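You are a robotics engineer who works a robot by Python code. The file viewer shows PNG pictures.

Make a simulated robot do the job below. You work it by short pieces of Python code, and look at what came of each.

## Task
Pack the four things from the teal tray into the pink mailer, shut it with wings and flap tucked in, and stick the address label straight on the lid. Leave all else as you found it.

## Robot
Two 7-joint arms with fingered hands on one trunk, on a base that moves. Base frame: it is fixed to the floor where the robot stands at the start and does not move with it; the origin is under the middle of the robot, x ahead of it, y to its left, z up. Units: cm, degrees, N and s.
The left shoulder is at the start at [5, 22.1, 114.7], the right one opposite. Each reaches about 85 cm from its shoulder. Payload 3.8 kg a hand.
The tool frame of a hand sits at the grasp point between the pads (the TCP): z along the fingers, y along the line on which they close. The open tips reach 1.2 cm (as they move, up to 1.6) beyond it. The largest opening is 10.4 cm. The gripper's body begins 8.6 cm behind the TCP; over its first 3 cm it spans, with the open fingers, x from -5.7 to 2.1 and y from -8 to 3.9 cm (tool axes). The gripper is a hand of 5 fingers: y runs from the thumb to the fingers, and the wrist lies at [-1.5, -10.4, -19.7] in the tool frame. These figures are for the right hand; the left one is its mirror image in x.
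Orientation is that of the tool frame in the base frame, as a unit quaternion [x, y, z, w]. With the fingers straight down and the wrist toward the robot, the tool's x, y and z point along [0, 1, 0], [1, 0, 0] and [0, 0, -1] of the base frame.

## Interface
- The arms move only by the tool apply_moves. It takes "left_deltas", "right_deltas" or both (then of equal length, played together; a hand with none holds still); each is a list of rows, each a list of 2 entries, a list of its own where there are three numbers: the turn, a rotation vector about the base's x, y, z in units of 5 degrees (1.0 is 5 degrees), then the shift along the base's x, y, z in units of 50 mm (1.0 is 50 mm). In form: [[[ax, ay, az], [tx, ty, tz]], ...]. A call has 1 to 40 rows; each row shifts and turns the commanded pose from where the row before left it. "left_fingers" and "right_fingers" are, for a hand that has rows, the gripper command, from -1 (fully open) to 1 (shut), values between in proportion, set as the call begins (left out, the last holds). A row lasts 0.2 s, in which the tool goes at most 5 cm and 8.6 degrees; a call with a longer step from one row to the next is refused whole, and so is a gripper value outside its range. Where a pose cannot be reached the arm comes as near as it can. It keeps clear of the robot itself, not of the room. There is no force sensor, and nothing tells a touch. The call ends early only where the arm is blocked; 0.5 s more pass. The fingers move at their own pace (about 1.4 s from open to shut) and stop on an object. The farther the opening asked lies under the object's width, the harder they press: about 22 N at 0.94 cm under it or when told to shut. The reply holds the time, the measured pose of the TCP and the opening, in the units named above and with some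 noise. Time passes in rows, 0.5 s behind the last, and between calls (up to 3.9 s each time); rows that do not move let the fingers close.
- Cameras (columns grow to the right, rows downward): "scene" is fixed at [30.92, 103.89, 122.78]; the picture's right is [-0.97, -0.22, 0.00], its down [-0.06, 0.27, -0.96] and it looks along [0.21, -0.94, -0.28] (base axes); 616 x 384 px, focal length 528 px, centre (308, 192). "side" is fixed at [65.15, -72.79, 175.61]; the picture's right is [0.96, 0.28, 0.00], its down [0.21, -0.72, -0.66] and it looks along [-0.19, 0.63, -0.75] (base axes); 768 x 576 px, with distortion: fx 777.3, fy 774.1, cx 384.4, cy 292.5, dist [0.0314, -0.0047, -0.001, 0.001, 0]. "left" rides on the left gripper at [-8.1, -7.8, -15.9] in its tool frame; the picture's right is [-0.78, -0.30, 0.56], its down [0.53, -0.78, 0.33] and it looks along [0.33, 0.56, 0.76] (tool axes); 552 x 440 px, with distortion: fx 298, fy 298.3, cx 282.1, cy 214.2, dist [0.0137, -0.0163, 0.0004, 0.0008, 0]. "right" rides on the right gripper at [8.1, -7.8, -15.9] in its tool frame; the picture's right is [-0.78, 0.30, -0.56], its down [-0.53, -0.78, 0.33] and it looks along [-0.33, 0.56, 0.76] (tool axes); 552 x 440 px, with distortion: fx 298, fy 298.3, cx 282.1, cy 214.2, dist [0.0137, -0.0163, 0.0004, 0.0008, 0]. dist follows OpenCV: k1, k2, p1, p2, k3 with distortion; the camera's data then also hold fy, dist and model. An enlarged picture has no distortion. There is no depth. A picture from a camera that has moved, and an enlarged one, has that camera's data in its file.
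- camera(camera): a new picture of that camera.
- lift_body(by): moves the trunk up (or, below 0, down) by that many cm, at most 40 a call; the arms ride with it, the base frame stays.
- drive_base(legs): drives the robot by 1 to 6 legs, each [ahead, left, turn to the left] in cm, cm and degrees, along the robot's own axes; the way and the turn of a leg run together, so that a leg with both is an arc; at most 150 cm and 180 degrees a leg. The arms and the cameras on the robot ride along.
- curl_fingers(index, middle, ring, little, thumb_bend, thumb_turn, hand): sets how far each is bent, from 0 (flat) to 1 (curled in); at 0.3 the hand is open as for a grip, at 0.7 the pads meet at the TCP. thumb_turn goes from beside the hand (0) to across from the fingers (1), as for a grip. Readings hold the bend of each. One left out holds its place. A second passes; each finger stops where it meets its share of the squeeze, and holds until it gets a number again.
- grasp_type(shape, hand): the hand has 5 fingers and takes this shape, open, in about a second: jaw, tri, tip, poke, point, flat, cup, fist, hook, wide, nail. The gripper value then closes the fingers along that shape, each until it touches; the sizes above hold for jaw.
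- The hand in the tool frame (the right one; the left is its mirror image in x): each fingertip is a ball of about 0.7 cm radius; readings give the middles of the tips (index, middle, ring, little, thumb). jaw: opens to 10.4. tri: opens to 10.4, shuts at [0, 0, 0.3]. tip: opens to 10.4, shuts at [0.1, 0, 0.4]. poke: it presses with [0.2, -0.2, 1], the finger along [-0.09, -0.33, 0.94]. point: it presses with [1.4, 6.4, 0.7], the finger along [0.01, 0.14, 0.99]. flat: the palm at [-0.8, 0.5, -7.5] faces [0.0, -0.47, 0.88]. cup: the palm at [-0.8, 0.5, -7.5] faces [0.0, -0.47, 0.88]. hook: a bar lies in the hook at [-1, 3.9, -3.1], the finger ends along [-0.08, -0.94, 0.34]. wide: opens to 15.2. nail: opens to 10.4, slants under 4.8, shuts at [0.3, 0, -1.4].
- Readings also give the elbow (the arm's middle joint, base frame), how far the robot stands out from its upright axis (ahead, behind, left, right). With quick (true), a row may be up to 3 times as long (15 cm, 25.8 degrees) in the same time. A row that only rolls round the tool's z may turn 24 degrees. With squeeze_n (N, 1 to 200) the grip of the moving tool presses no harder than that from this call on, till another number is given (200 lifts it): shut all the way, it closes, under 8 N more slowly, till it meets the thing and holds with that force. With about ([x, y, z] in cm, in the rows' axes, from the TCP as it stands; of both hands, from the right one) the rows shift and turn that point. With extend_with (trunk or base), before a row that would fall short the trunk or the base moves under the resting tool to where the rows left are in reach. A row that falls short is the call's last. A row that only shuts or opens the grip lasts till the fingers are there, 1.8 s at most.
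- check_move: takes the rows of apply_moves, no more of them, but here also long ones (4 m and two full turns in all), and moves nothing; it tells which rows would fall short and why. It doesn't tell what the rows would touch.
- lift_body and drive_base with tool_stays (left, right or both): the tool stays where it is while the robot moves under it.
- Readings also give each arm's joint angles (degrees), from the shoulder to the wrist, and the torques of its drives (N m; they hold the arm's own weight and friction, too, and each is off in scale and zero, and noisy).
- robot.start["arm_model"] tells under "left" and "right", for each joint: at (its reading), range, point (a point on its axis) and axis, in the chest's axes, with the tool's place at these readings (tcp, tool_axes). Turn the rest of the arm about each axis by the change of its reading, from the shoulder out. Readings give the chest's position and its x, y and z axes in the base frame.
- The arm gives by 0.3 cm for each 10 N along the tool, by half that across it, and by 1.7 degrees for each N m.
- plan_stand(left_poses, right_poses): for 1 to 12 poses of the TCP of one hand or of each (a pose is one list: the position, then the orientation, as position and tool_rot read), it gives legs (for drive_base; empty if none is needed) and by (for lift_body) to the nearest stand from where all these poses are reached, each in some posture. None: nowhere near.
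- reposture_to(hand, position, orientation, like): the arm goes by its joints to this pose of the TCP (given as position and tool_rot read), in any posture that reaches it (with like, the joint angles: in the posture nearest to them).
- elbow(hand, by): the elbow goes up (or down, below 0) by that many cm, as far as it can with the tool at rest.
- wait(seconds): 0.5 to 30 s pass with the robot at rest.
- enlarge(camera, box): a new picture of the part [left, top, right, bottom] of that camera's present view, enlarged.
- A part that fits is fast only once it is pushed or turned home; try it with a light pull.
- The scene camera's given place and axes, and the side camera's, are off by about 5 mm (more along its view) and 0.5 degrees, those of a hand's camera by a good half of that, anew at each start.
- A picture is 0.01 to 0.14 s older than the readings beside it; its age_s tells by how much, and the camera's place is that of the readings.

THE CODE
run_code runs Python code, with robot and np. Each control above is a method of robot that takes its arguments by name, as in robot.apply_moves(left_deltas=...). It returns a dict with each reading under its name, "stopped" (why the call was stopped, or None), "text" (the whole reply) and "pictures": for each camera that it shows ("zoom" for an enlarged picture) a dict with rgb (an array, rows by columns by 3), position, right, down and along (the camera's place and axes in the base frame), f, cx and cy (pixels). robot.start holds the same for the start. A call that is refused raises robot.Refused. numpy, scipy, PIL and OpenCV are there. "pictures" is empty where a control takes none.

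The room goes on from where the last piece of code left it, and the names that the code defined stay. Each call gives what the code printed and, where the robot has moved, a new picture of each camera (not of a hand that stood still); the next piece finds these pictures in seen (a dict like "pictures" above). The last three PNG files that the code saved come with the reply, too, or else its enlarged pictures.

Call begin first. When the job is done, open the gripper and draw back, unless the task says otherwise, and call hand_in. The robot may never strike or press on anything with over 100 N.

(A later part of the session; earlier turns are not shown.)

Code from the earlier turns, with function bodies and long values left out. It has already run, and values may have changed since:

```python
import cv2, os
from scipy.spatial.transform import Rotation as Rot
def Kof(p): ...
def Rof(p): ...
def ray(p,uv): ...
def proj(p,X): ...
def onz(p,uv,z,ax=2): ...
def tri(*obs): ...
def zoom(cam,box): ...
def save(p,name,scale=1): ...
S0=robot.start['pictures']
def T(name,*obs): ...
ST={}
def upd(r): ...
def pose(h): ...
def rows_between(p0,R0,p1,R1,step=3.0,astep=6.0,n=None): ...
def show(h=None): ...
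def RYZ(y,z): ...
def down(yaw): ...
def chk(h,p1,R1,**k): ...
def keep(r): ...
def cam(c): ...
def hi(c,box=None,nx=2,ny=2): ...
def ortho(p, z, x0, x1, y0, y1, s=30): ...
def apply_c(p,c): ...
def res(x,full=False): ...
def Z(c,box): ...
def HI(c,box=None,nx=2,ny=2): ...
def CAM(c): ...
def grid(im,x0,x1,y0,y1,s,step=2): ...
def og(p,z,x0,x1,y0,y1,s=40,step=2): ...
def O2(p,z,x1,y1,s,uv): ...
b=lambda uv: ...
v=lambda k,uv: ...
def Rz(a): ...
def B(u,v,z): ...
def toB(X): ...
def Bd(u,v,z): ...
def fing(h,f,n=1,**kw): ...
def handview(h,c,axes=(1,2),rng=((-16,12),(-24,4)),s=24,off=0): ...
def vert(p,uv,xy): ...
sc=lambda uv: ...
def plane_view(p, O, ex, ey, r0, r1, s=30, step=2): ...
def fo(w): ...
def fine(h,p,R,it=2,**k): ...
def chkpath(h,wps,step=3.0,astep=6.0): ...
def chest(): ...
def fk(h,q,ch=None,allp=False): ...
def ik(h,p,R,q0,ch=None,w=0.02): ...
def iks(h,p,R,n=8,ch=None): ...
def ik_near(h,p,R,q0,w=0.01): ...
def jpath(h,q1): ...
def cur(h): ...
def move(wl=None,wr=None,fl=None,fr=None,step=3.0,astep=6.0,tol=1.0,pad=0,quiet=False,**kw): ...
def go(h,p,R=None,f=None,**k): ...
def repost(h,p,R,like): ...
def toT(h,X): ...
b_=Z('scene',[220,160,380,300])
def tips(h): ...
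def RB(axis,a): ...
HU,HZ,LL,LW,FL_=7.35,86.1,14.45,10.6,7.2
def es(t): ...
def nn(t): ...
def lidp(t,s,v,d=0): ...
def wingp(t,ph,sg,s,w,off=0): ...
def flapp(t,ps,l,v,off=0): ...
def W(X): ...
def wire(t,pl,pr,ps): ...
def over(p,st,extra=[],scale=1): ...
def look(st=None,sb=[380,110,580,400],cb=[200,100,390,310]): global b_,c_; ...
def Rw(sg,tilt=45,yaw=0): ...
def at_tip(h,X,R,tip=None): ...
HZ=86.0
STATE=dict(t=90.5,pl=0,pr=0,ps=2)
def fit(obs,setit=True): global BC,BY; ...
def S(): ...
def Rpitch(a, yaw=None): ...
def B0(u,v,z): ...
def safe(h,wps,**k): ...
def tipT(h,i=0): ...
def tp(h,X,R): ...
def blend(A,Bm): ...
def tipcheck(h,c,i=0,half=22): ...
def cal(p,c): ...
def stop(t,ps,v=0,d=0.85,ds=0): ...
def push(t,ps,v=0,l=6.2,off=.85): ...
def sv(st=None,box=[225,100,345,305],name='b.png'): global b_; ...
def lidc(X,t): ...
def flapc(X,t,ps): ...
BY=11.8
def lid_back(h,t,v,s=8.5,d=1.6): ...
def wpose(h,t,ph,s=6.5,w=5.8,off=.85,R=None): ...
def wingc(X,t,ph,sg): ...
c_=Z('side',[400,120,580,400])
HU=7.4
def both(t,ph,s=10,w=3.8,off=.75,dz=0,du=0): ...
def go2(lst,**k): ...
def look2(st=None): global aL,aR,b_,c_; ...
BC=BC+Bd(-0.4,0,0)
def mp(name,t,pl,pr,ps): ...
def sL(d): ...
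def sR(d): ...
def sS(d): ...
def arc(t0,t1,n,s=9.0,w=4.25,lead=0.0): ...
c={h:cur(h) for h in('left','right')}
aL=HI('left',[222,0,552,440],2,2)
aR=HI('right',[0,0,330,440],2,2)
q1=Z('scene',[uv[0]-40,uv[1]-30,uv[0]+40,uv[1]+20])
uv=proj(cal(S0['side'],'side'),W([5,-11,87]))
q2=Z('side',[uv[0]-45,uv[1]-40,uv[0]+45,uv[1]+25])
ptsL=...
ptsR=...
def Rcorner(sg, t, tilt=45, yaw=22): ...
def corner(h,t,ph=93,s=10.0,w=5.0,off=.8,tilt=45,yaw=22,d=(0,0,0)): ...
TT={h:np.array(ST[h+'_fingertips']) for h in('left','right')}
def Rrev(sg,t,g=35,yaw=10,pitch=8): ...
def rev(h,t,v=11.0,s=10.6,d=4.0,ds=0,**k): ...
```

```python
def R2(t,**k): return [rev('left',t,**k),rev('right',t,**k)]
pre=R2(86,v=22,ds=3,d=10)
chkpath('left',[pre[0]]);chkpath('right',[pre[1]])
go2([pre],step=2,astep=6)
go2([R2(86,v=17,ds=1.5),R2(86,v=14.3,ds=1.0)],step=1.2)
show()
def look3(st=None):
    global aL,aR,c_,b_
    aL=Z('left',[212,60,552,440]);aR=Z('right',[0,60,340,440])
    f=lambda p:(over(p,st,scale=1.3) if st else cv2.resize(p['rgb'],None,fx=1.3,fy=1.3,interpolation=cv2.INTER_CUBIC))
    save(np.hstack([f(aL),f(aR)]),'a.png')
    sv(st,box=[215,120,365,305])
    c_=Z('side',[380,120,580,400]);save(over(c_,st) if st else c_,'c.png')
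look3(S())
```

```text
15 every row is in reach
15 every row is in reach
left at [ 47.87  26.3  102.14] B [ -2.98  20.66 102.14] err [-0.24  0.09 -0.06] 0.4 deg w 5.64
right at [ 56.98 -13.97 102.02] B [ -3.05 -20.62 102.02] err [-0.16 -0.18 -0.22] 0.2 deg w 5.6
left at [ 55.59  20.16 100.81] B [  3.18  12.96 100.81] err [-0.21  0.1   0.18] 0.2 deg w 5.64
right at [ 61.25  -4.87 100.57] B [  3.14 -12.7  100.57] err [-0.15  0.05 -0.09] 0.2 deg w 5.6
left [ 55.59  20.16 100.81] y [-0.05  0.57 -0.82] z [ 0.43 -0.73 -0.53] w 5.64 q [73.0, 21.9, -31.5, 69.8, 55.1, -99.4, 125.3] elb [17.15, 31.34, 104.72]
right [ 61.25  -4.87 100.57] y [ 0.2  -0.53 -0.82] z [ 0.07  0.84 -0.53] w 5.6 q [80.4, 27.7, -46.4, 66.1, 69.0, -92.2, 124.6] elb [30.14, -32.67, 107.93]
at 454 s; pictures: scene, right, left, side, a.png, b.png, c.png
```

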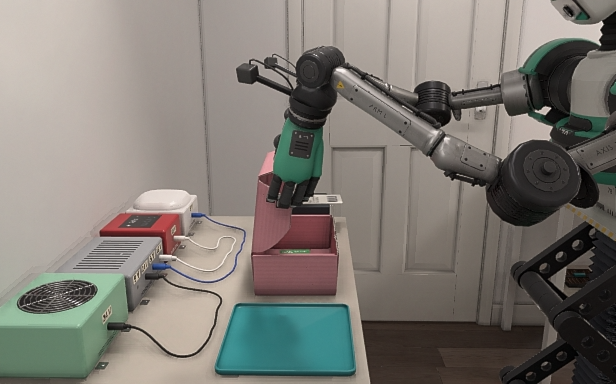

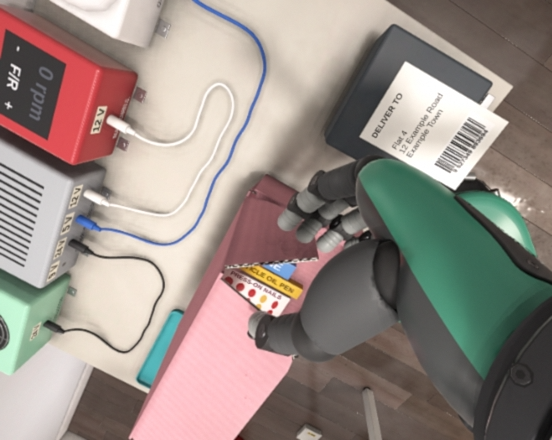

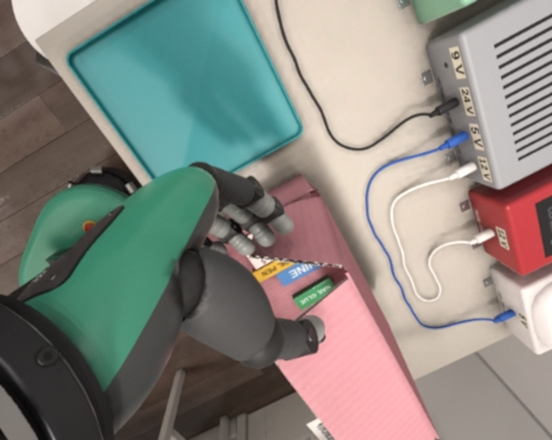

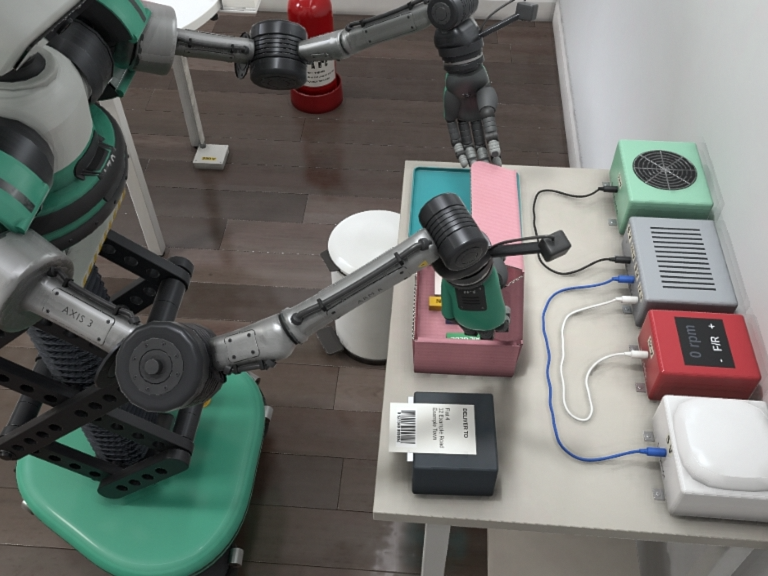

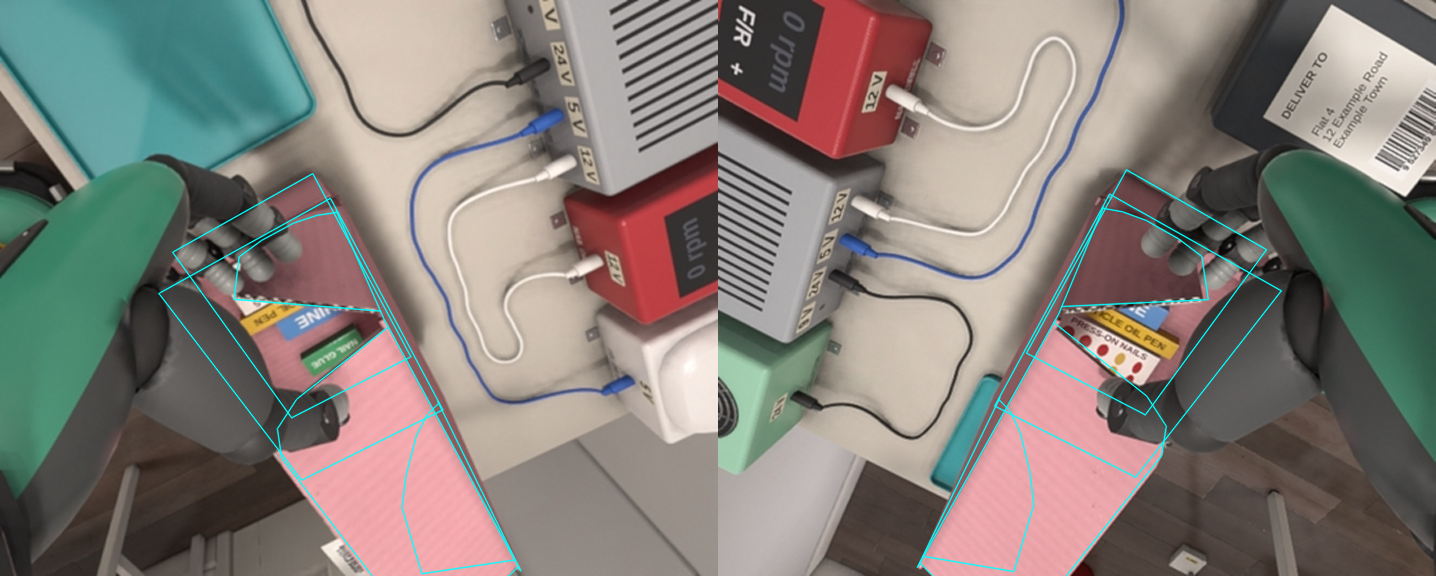

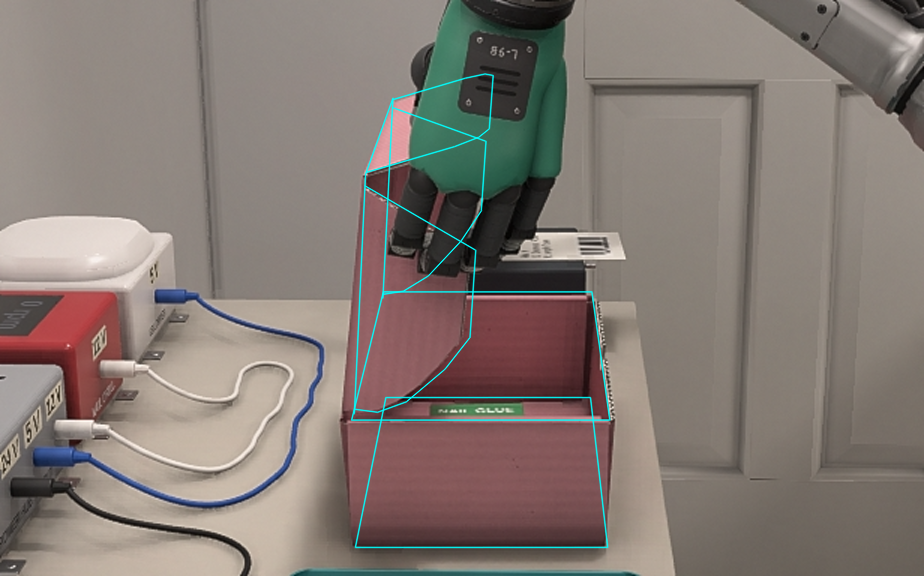

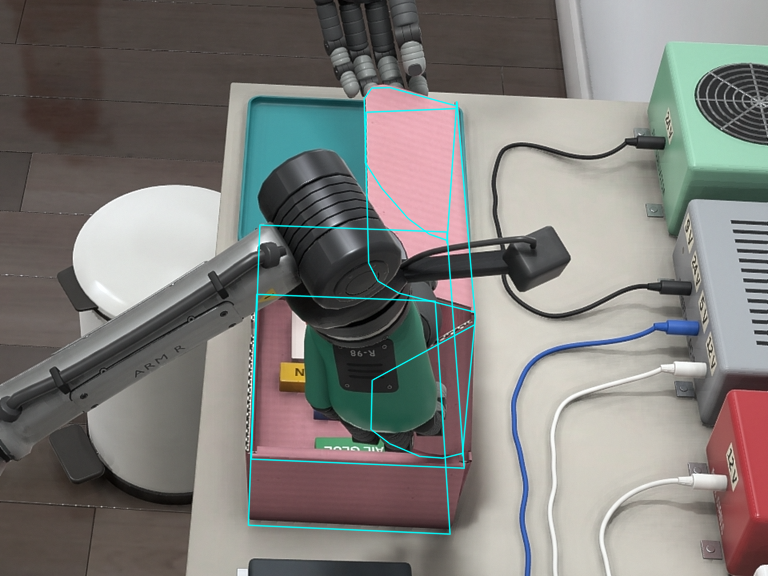

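```python
print(STATE,BC,BY)
show()
```

```text
{'t': np.float64(85.976650010644), 'pl': np.float64(67.09915538868583), 'pr': np.float64(68.97758871102704), 'ps': np.float64(69.33369172151767)} [55.37  6.82  0.  ] 12.845230790238523
left [ 55.59  20.16 100.81] y [-0.05  0.57 -0.82] z [ 0.43 -0.73 -0.53] w 5.64 q [73.0, 21.9, -31.5, 69.8, 55.1, -99.4, 125.3] elb [17.15, 31.34, 104.72]
right [ 61.25  -4.87 100.57] y [ 0.2  -0.53 -0.82] z [ 0.07  0.84 -0.53] w 5.6 q [80.4, 27.7, -46.4, 66.1, 69.0, -92.2, 124.6] elb [30.14, -32.67, 107.93]
at 454 s; pictures: none, as the robot has not moved
```

```python
look3(S())
for h in('left','right'):
    print(h,[np.round(toB(x),2) for x in tips(h)])
print(HU,HZ,LL,LW,TT)
```

```text
left [array([ 4.14, 14.75, 97.74]), array([ 2.52, 14.48, 97.41]), array([ 0.73, 14.47, 97.26]), array([-0.97, 15.32, 97.51]), array([  3.03,  10.71, 103.62])]
right [array([  4.01, -14.53,  97.52]), array([  2.48, -14.23,  97.2 ]), array([  0.68, -14.24,  97.01]), array([ -0.91, -15.12,  97.23]), array([  2.88, -10.33, 103.41])]
7.4 86.0 14.45 10.6 {'left': array([[-0.6 ,  3.6 ,  0.44],
       [ 1.16,  3.52,  0.38],
       [ 2.83,  3.59,  0.03],
       [ 4.27,  3.74, -1.23],
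       [-0.04, -3.59,  0.28]]), 'right': array([[ 0.52,  3.61,  0.37],
       [-1.07,  3.58,  0.39],
       [-2.84,  3.61,  0.02],
       [-4.18,  3.8 , -1.21],
       [-0.07, -3.69,  0.34]])}
at 454 s; pictures: a.png, b.png, c.png
```

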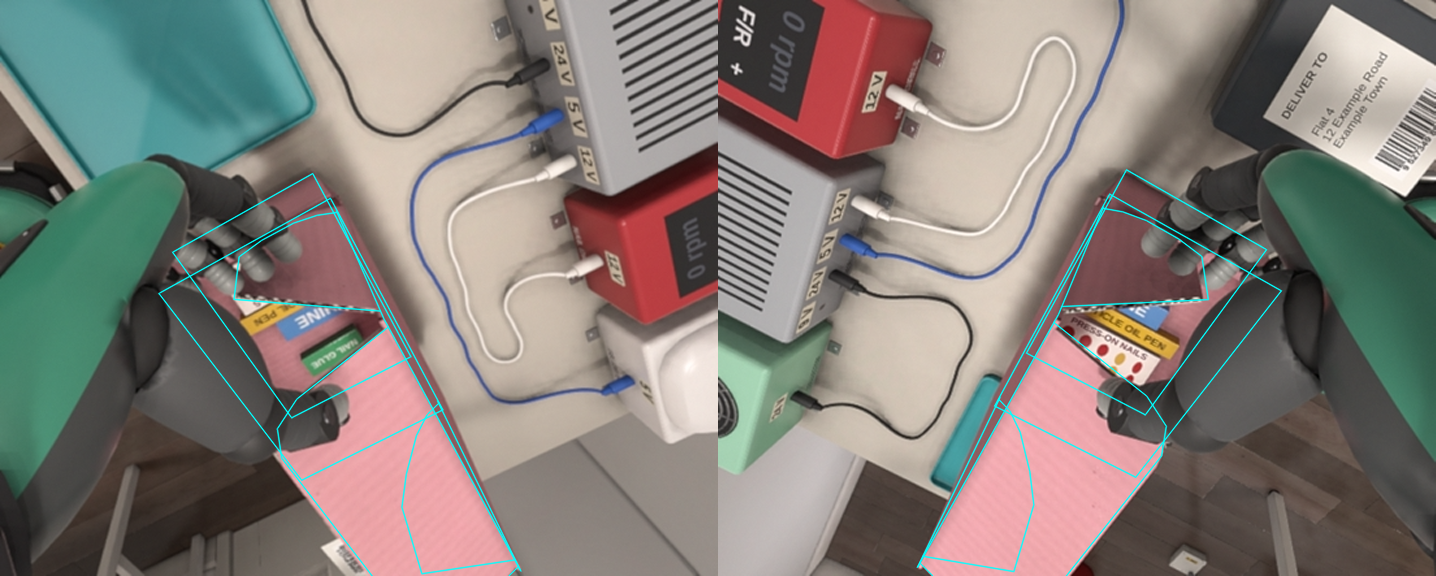

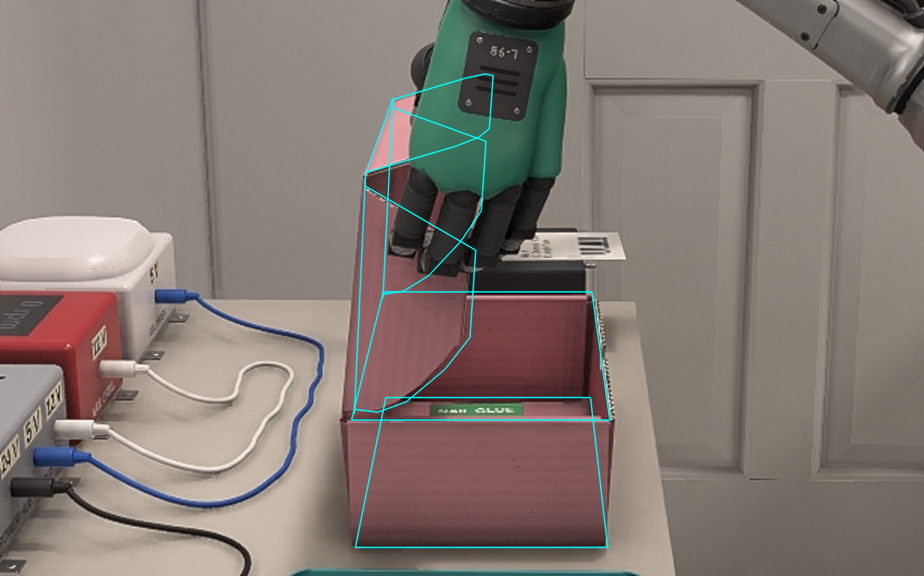

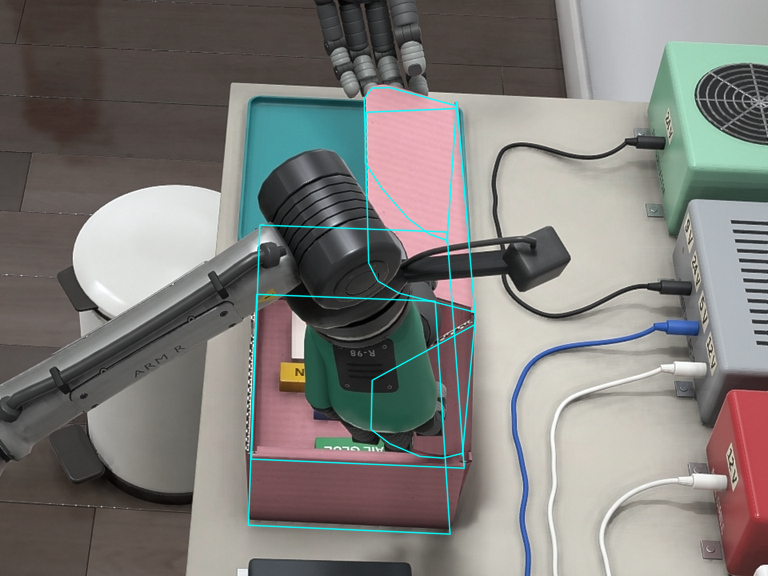

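```python
go2([R2(86,v=12.6,ds=0.8),R2(86,v=11.2,ds=0.5)],step=0.8)
for h in('left','right'):
    print(h,[np.round(toB(x),2) for x in tips(h)])
look3((86,90,90,69))
```

```text
left at [ 56.3   17.07 100.16] B [  3.19   9.79 100.16] err [-0.22  0.02  0.03] 0.4 deg w 5.69
right at [ 60.66  -2.04 100.17] B [  3.19  -9.81 100.17] err [-0.08 -0.15  0.01] 0.3 deg w 5.61
left [array([ 4.14, 11.59, 97.1 ]), array([ 2.53, 11.33, 96.77]), array([ 0.73, 11.34, 96.65]), array([-0.97, 12.16, 96.87]), array([  3.04,   7.53, 102.96])]
right [array([  4.06, -11.65,  97.12]), array([  2.53, -11.35,  96.81]), array([  0.73, -11.36,  96.62]), array([ -0.86, -12.23,  96.84]), array([  2.93,  -7.43, 103.  ])]
at 455 s; pictures: scene, right, left, side, a.png, b.png, c.png
```

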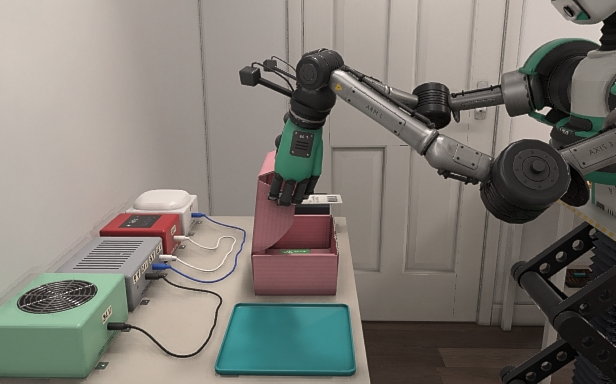

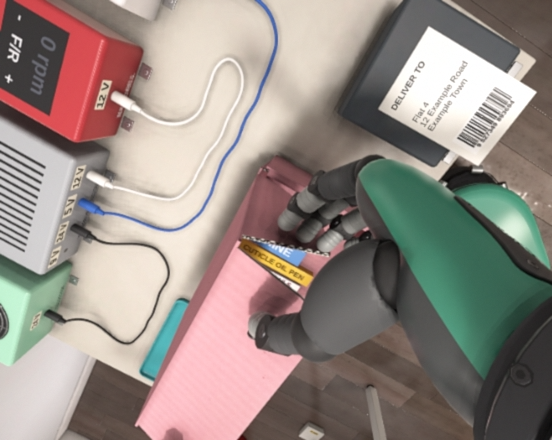

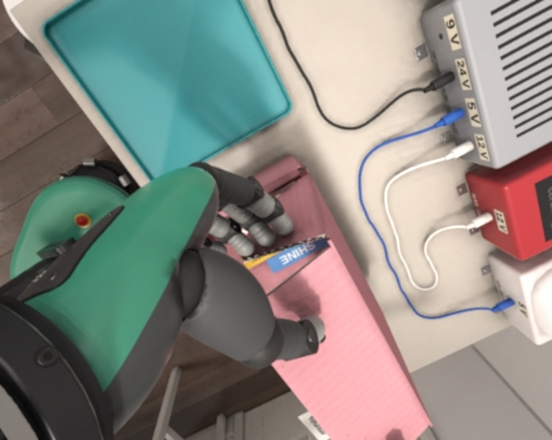

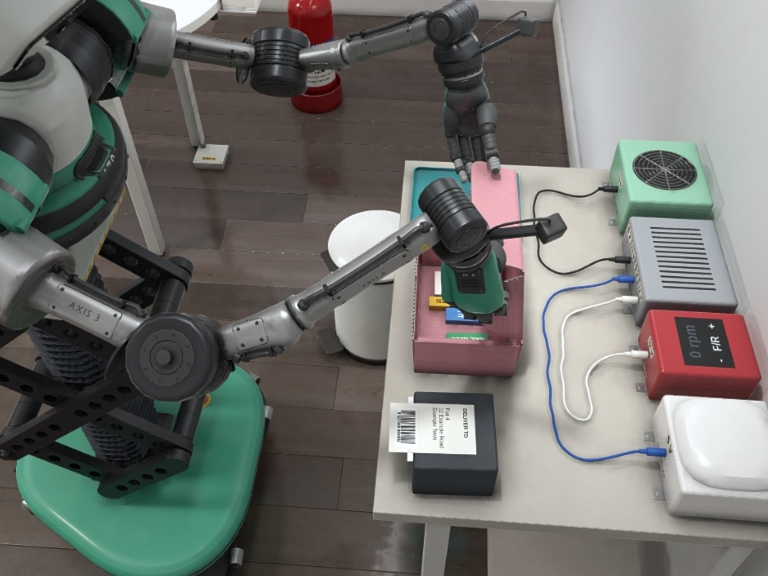

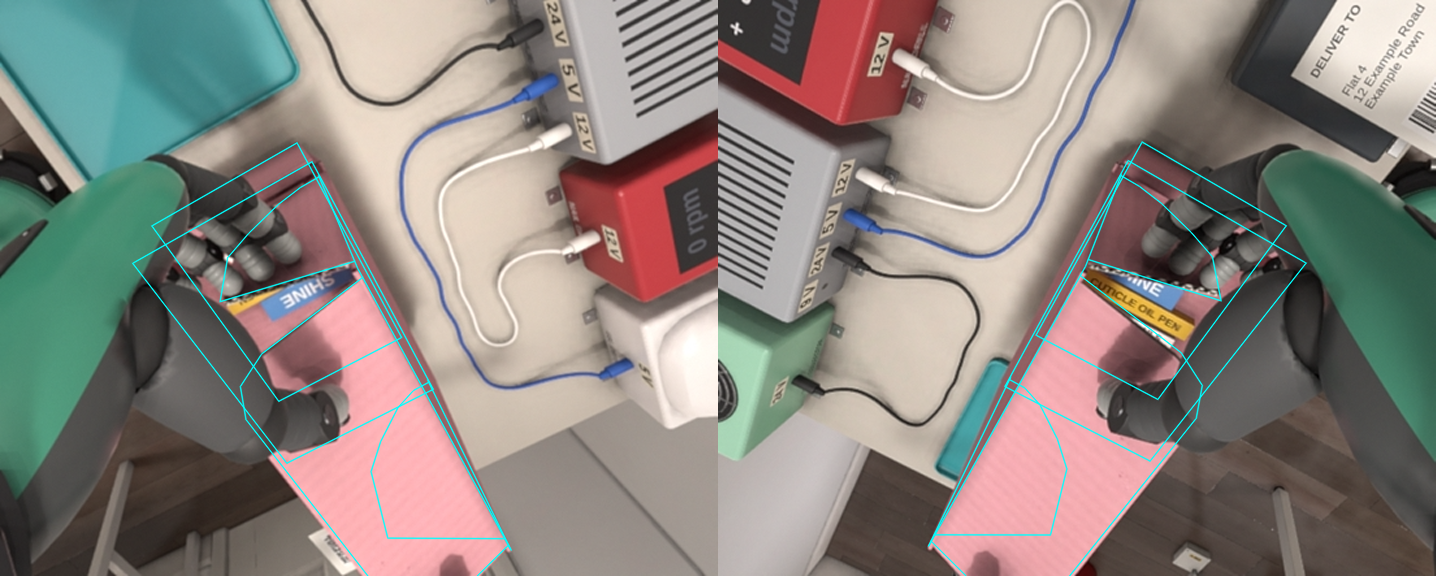

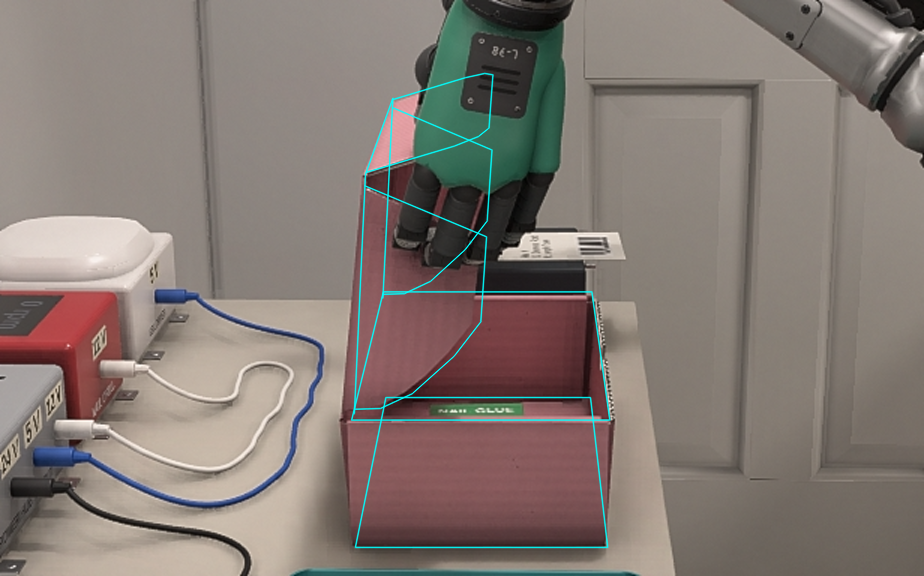

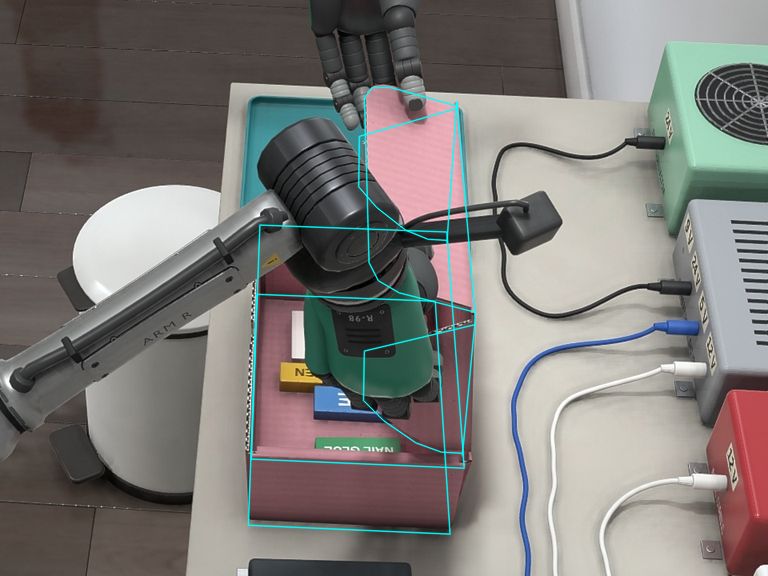

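```python
go2([R2(86,v=10.85,ds=0.0),R2(83,v=10.8,ds=-0.4),R2(79,v=10.8,ds=-0.5)],step=0.5,astep=2)
for h in('left','right'):
    print(h,[np.round(toB(x),2) for x in tips(h)])
look3((79,93,93,69))
```

```text
left at [55.04 16.4  98.63] B [ 1.81  9.42 98.63] err [-0.11  0.08  0.08] 0.5 deg w 5.71
right at [59.02 -2.02 98.6 ] B [ 1.6  -9.43 98.6 ] err [-0.17 -0.19  0.02] 0.2 deg w 5.69
left [array([ 3.12, 11.23, 95.71]), array([ 1.56, 10.96, 95.19]), array([-0.24, 10.93, 94.78]), array([-1.93, 11.8 , 94.88]), array([  1.31,   7.07, 101.41])]
right [array([  2.82, -11.25,  95.66]), array([  1.27, -10.89,  95.26]), array([ -0.42, -10.94,  94.76]), array([ -2.03, -11.81,  94.79]), array([  1.14,  -7.11, 101.44])]
at 457 s; pictures: scene, right, left, side, a.png, b.png, c.png
```

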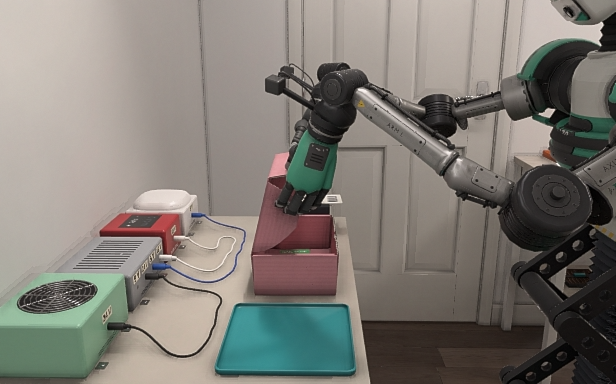

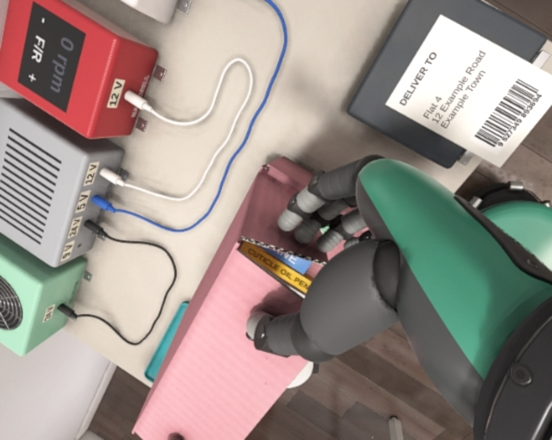

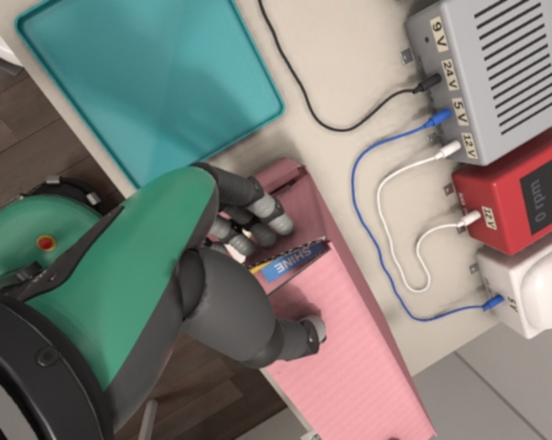

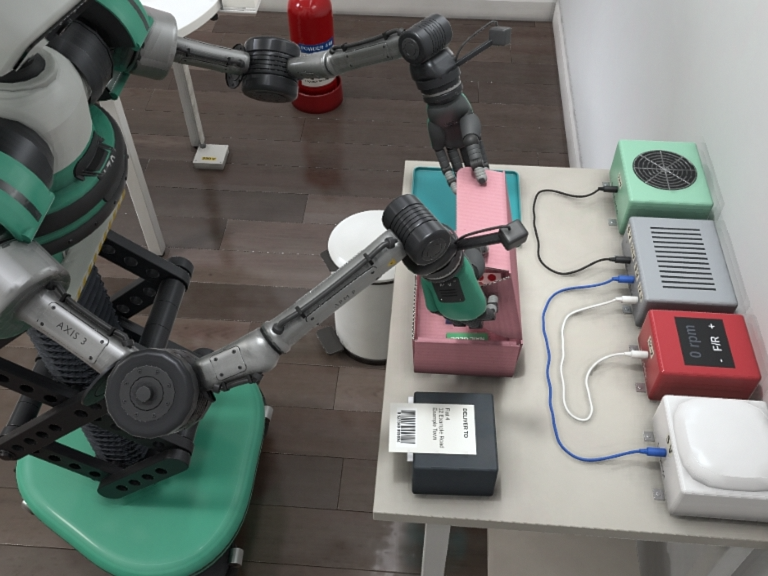

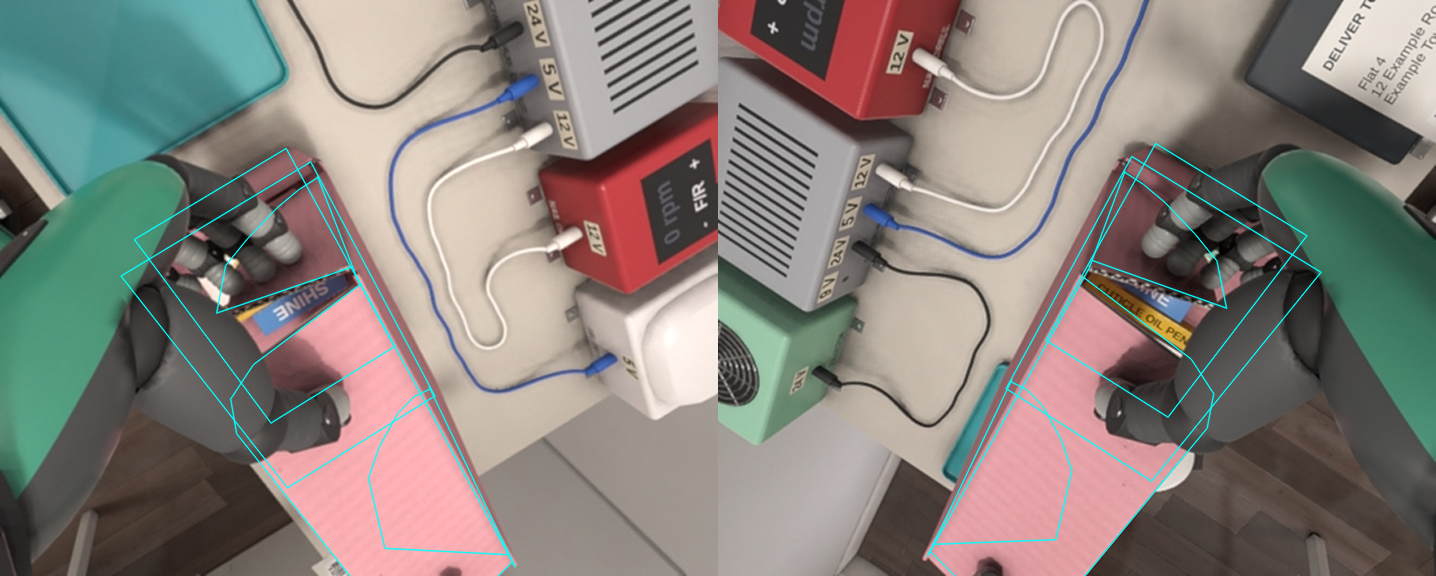

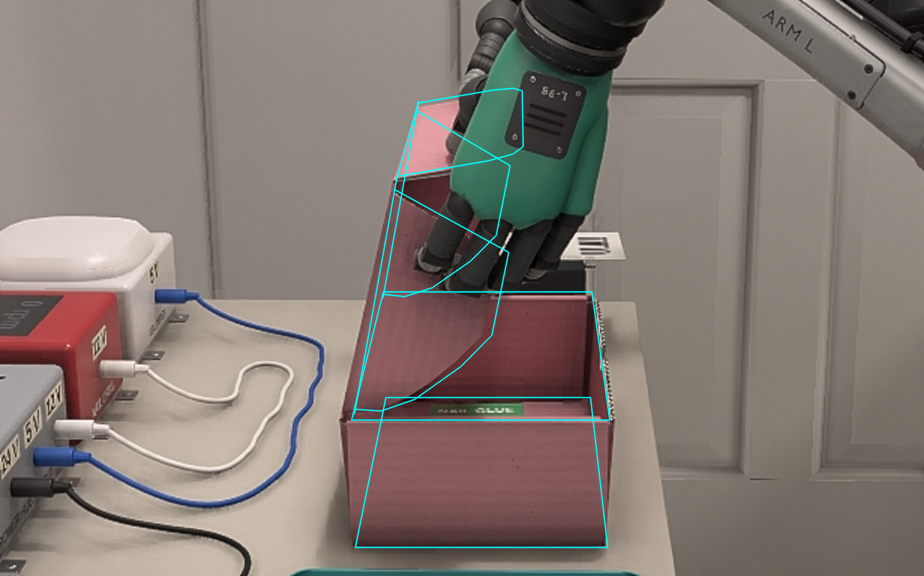

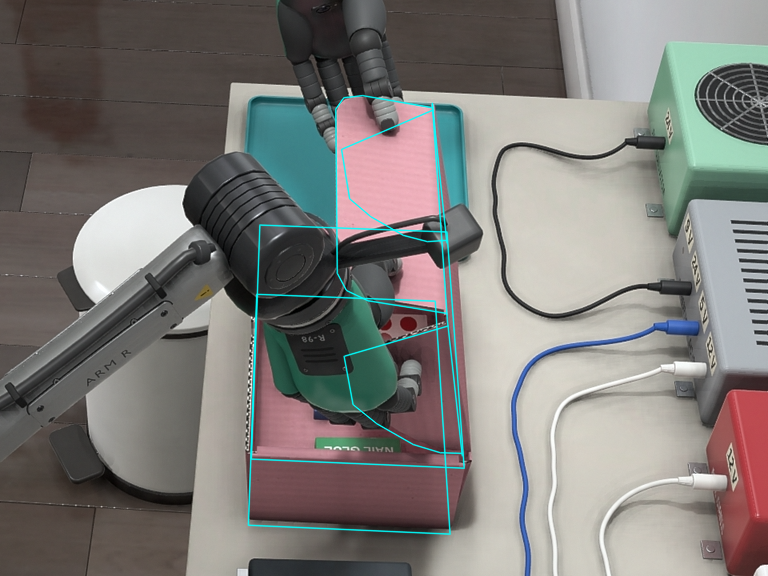

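```python
go2([R2(76,v=10.75,ds=-0.7),R2(73,v=10.7,ds=-0.8),R2(70,v=10.7,ds=-0.8)],step=0.5,astep=2)
for h in('left','right'):
    print(h,[np.round(toB(x),2) for x in tips(h)])
look3((70,94,94,69))
```

```text
left at [53.25 15.97 97.33] B [-0.03  9.4  97.33] err [-0.17  0.14  0.08] 0.4 deg w 5.68
right at [57.26 -2.25 97.31] B [-0.17 -9.26 97.31] err [-0.15 -0.12  0.05] 0.5 deg w 6.09
left [array([ 1.72, 11.2 , 94.64]), array([ 0.17, 10.96, 93.79]), array([-1.46, 10.9 , 93.2 ]), array([-3.15, 11.77, 93.04]), array([ -0.97,   7.14, 100.03])]
right [array([  1.51, -11.08,  94.61]), array([  0.18, -10.73,  94.01]), array([ -1.55, -10.82,  93.21]), array([ -3.14, -11.7 ,  92.99]), array([ -1.12,  -6.83, 100.03])]
at 459 s; pictures: scene, right, left, side, a.png, b.png, c.png
```

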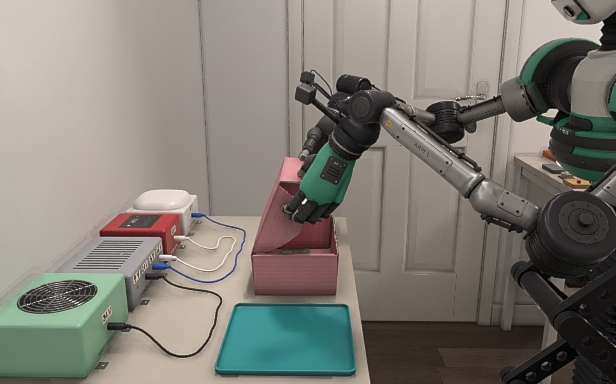

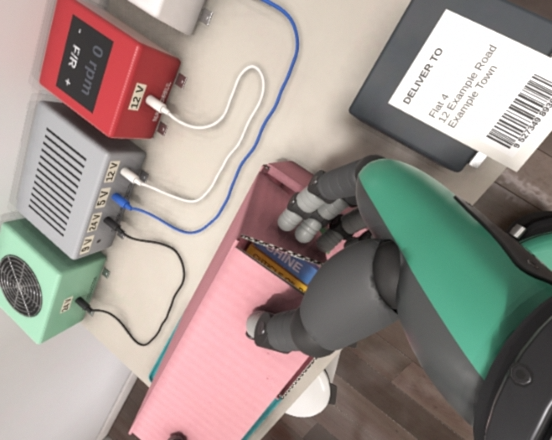

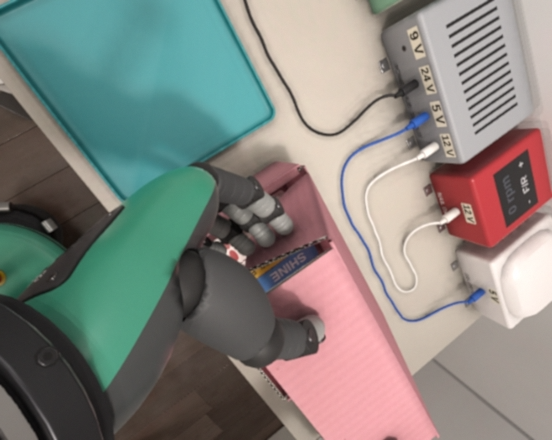

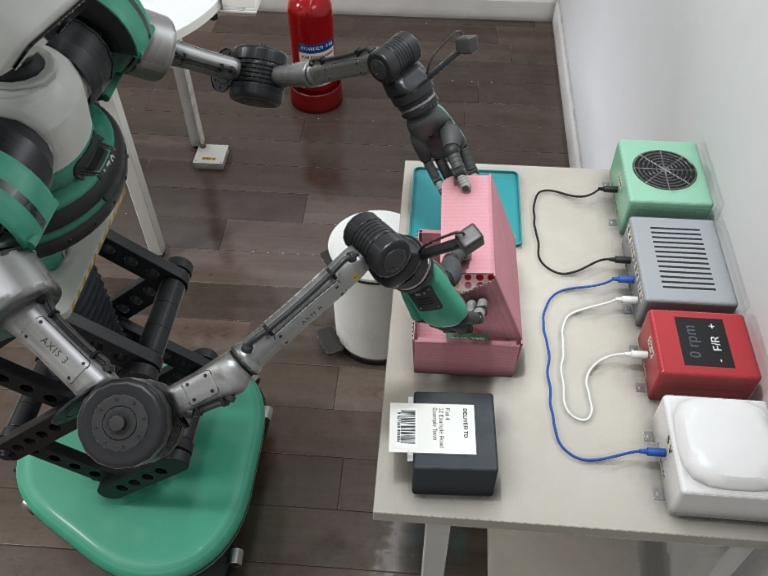

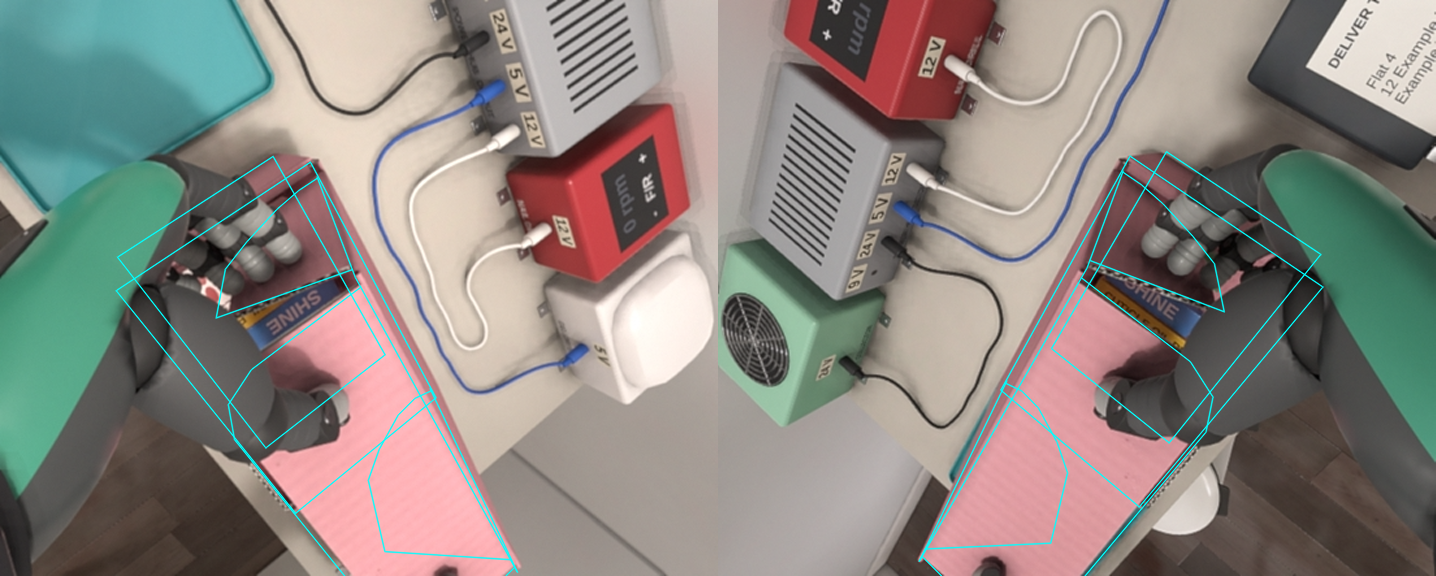

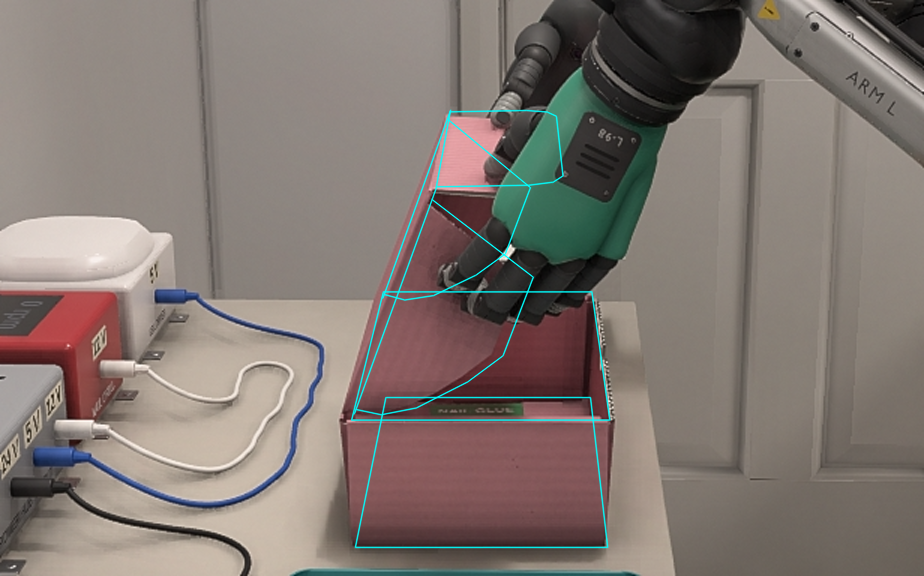

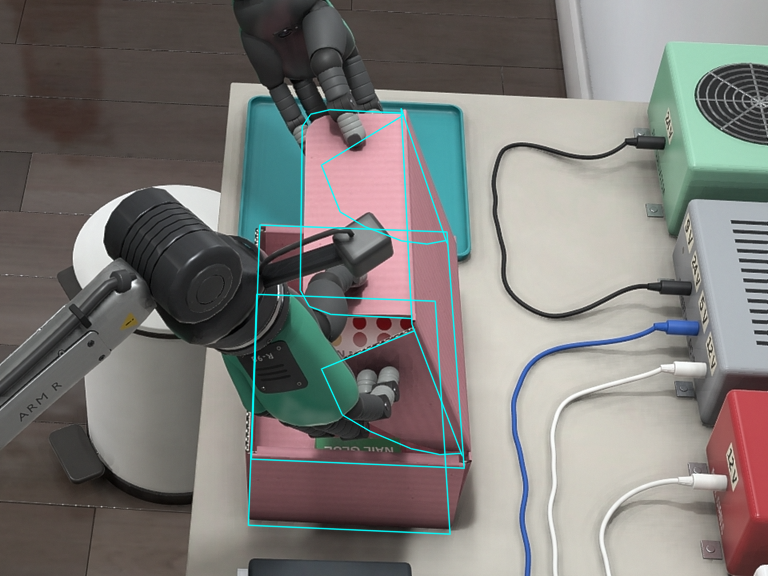

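```python
a=Z('left',[240,140,350,250]);b=Z('right',[230,140,340,250]);c=Z('side',[440,300,530,370]);d=Z('scene',[245,225,320,275])
print(a['rgb'].shape,b['rgb'].shape,c['rgb'].shape)
save(np.hstack([a['rgb'],b['rgb']]),'a.png');save(c,'b.png');save(d,'c.png')
```

```text
(443, 552, 3) (443, 552, 3) (576, 768, 3)
at 459 s; pictures: a.png, b.png, c.png
```

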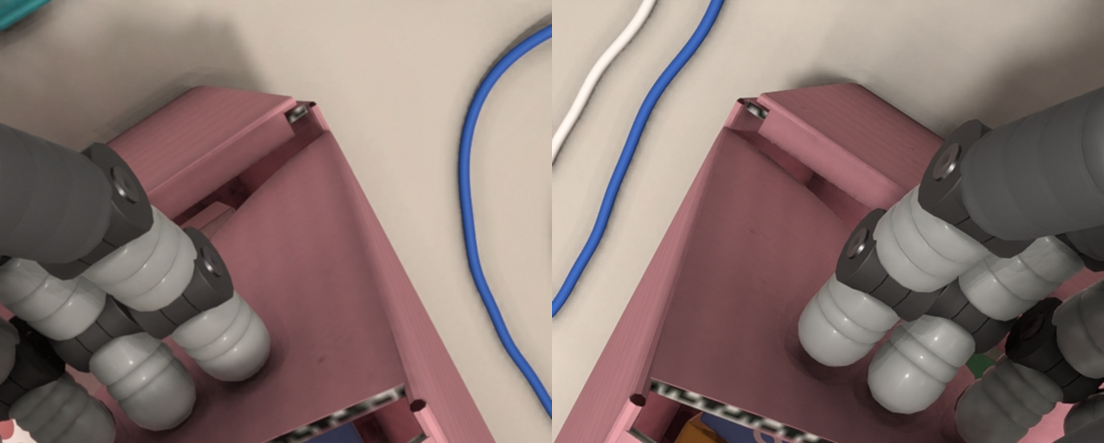

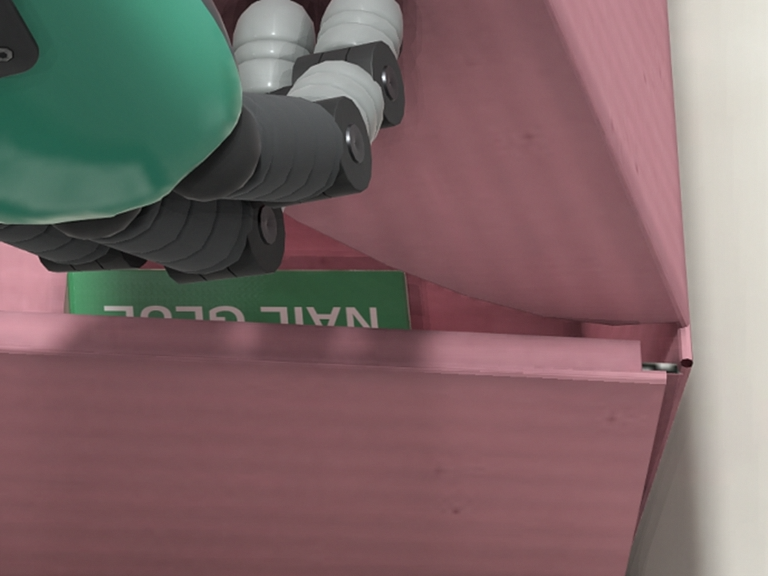

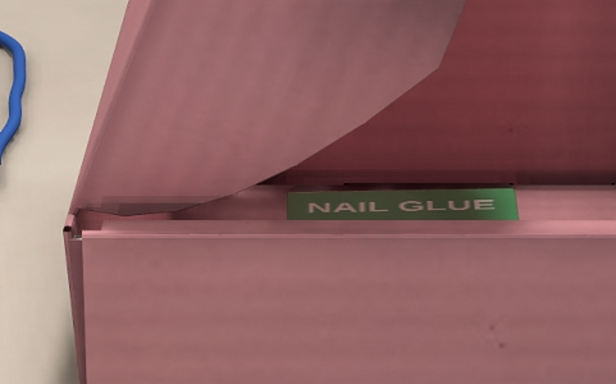

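```python
go2([R2(67,v=10.65,ds=-0.8),R2(64,v=10.65,ds=-0.8),R2(61,v=10.65,ds=-0.8)],step=0.5,astep=2)
for h in('left','right'):
    print(h,[np.round(toB(x),2) for x in tips(h)])
def lk4(st=None):
    a=Z('left',[220,130,380,290]);b=Z('right',[200,130,360,290]);c=Z('side',[400,230,540,390]);
    save(np.hstack([a['rgb'],b['rgb']]),'a.png');save(c,'c.png');sv(st,box=[215,150,365,305])
lk4((62,93,93,73))
```

```text
left at [51.66 15.5  96.03] B [-1.68  9.29 96.03] err [-0.14  0.09  0.06] 0.6 deg w 4.97
right at [55.61 -2.5  96.05] B [-1.83 -9.14 96.05] err [-0.16 -0.04  0.08] 0.6 deg w 4.89
left [array([ 0.3 , 10.89, 93.94]), array([-0.91, 10.58, 92.92]), array([-2.67, 10.26, 92.35]), array([-4.43, 11.17, 91.8 ]), array([-2.91,  7.19, 98.44])]
right [array([  0.18, -10.71,  94.05]), array([ -1.26, -10.45,  92.89]), array([ -2.93, -10.15,  92.51]), array([ -4.46, -11.06,  91.95]), array([-3.01, -6.94, 98.41])]
at 460 s; pictures: scene, right, left, side, a.png, c.png, b.png
```

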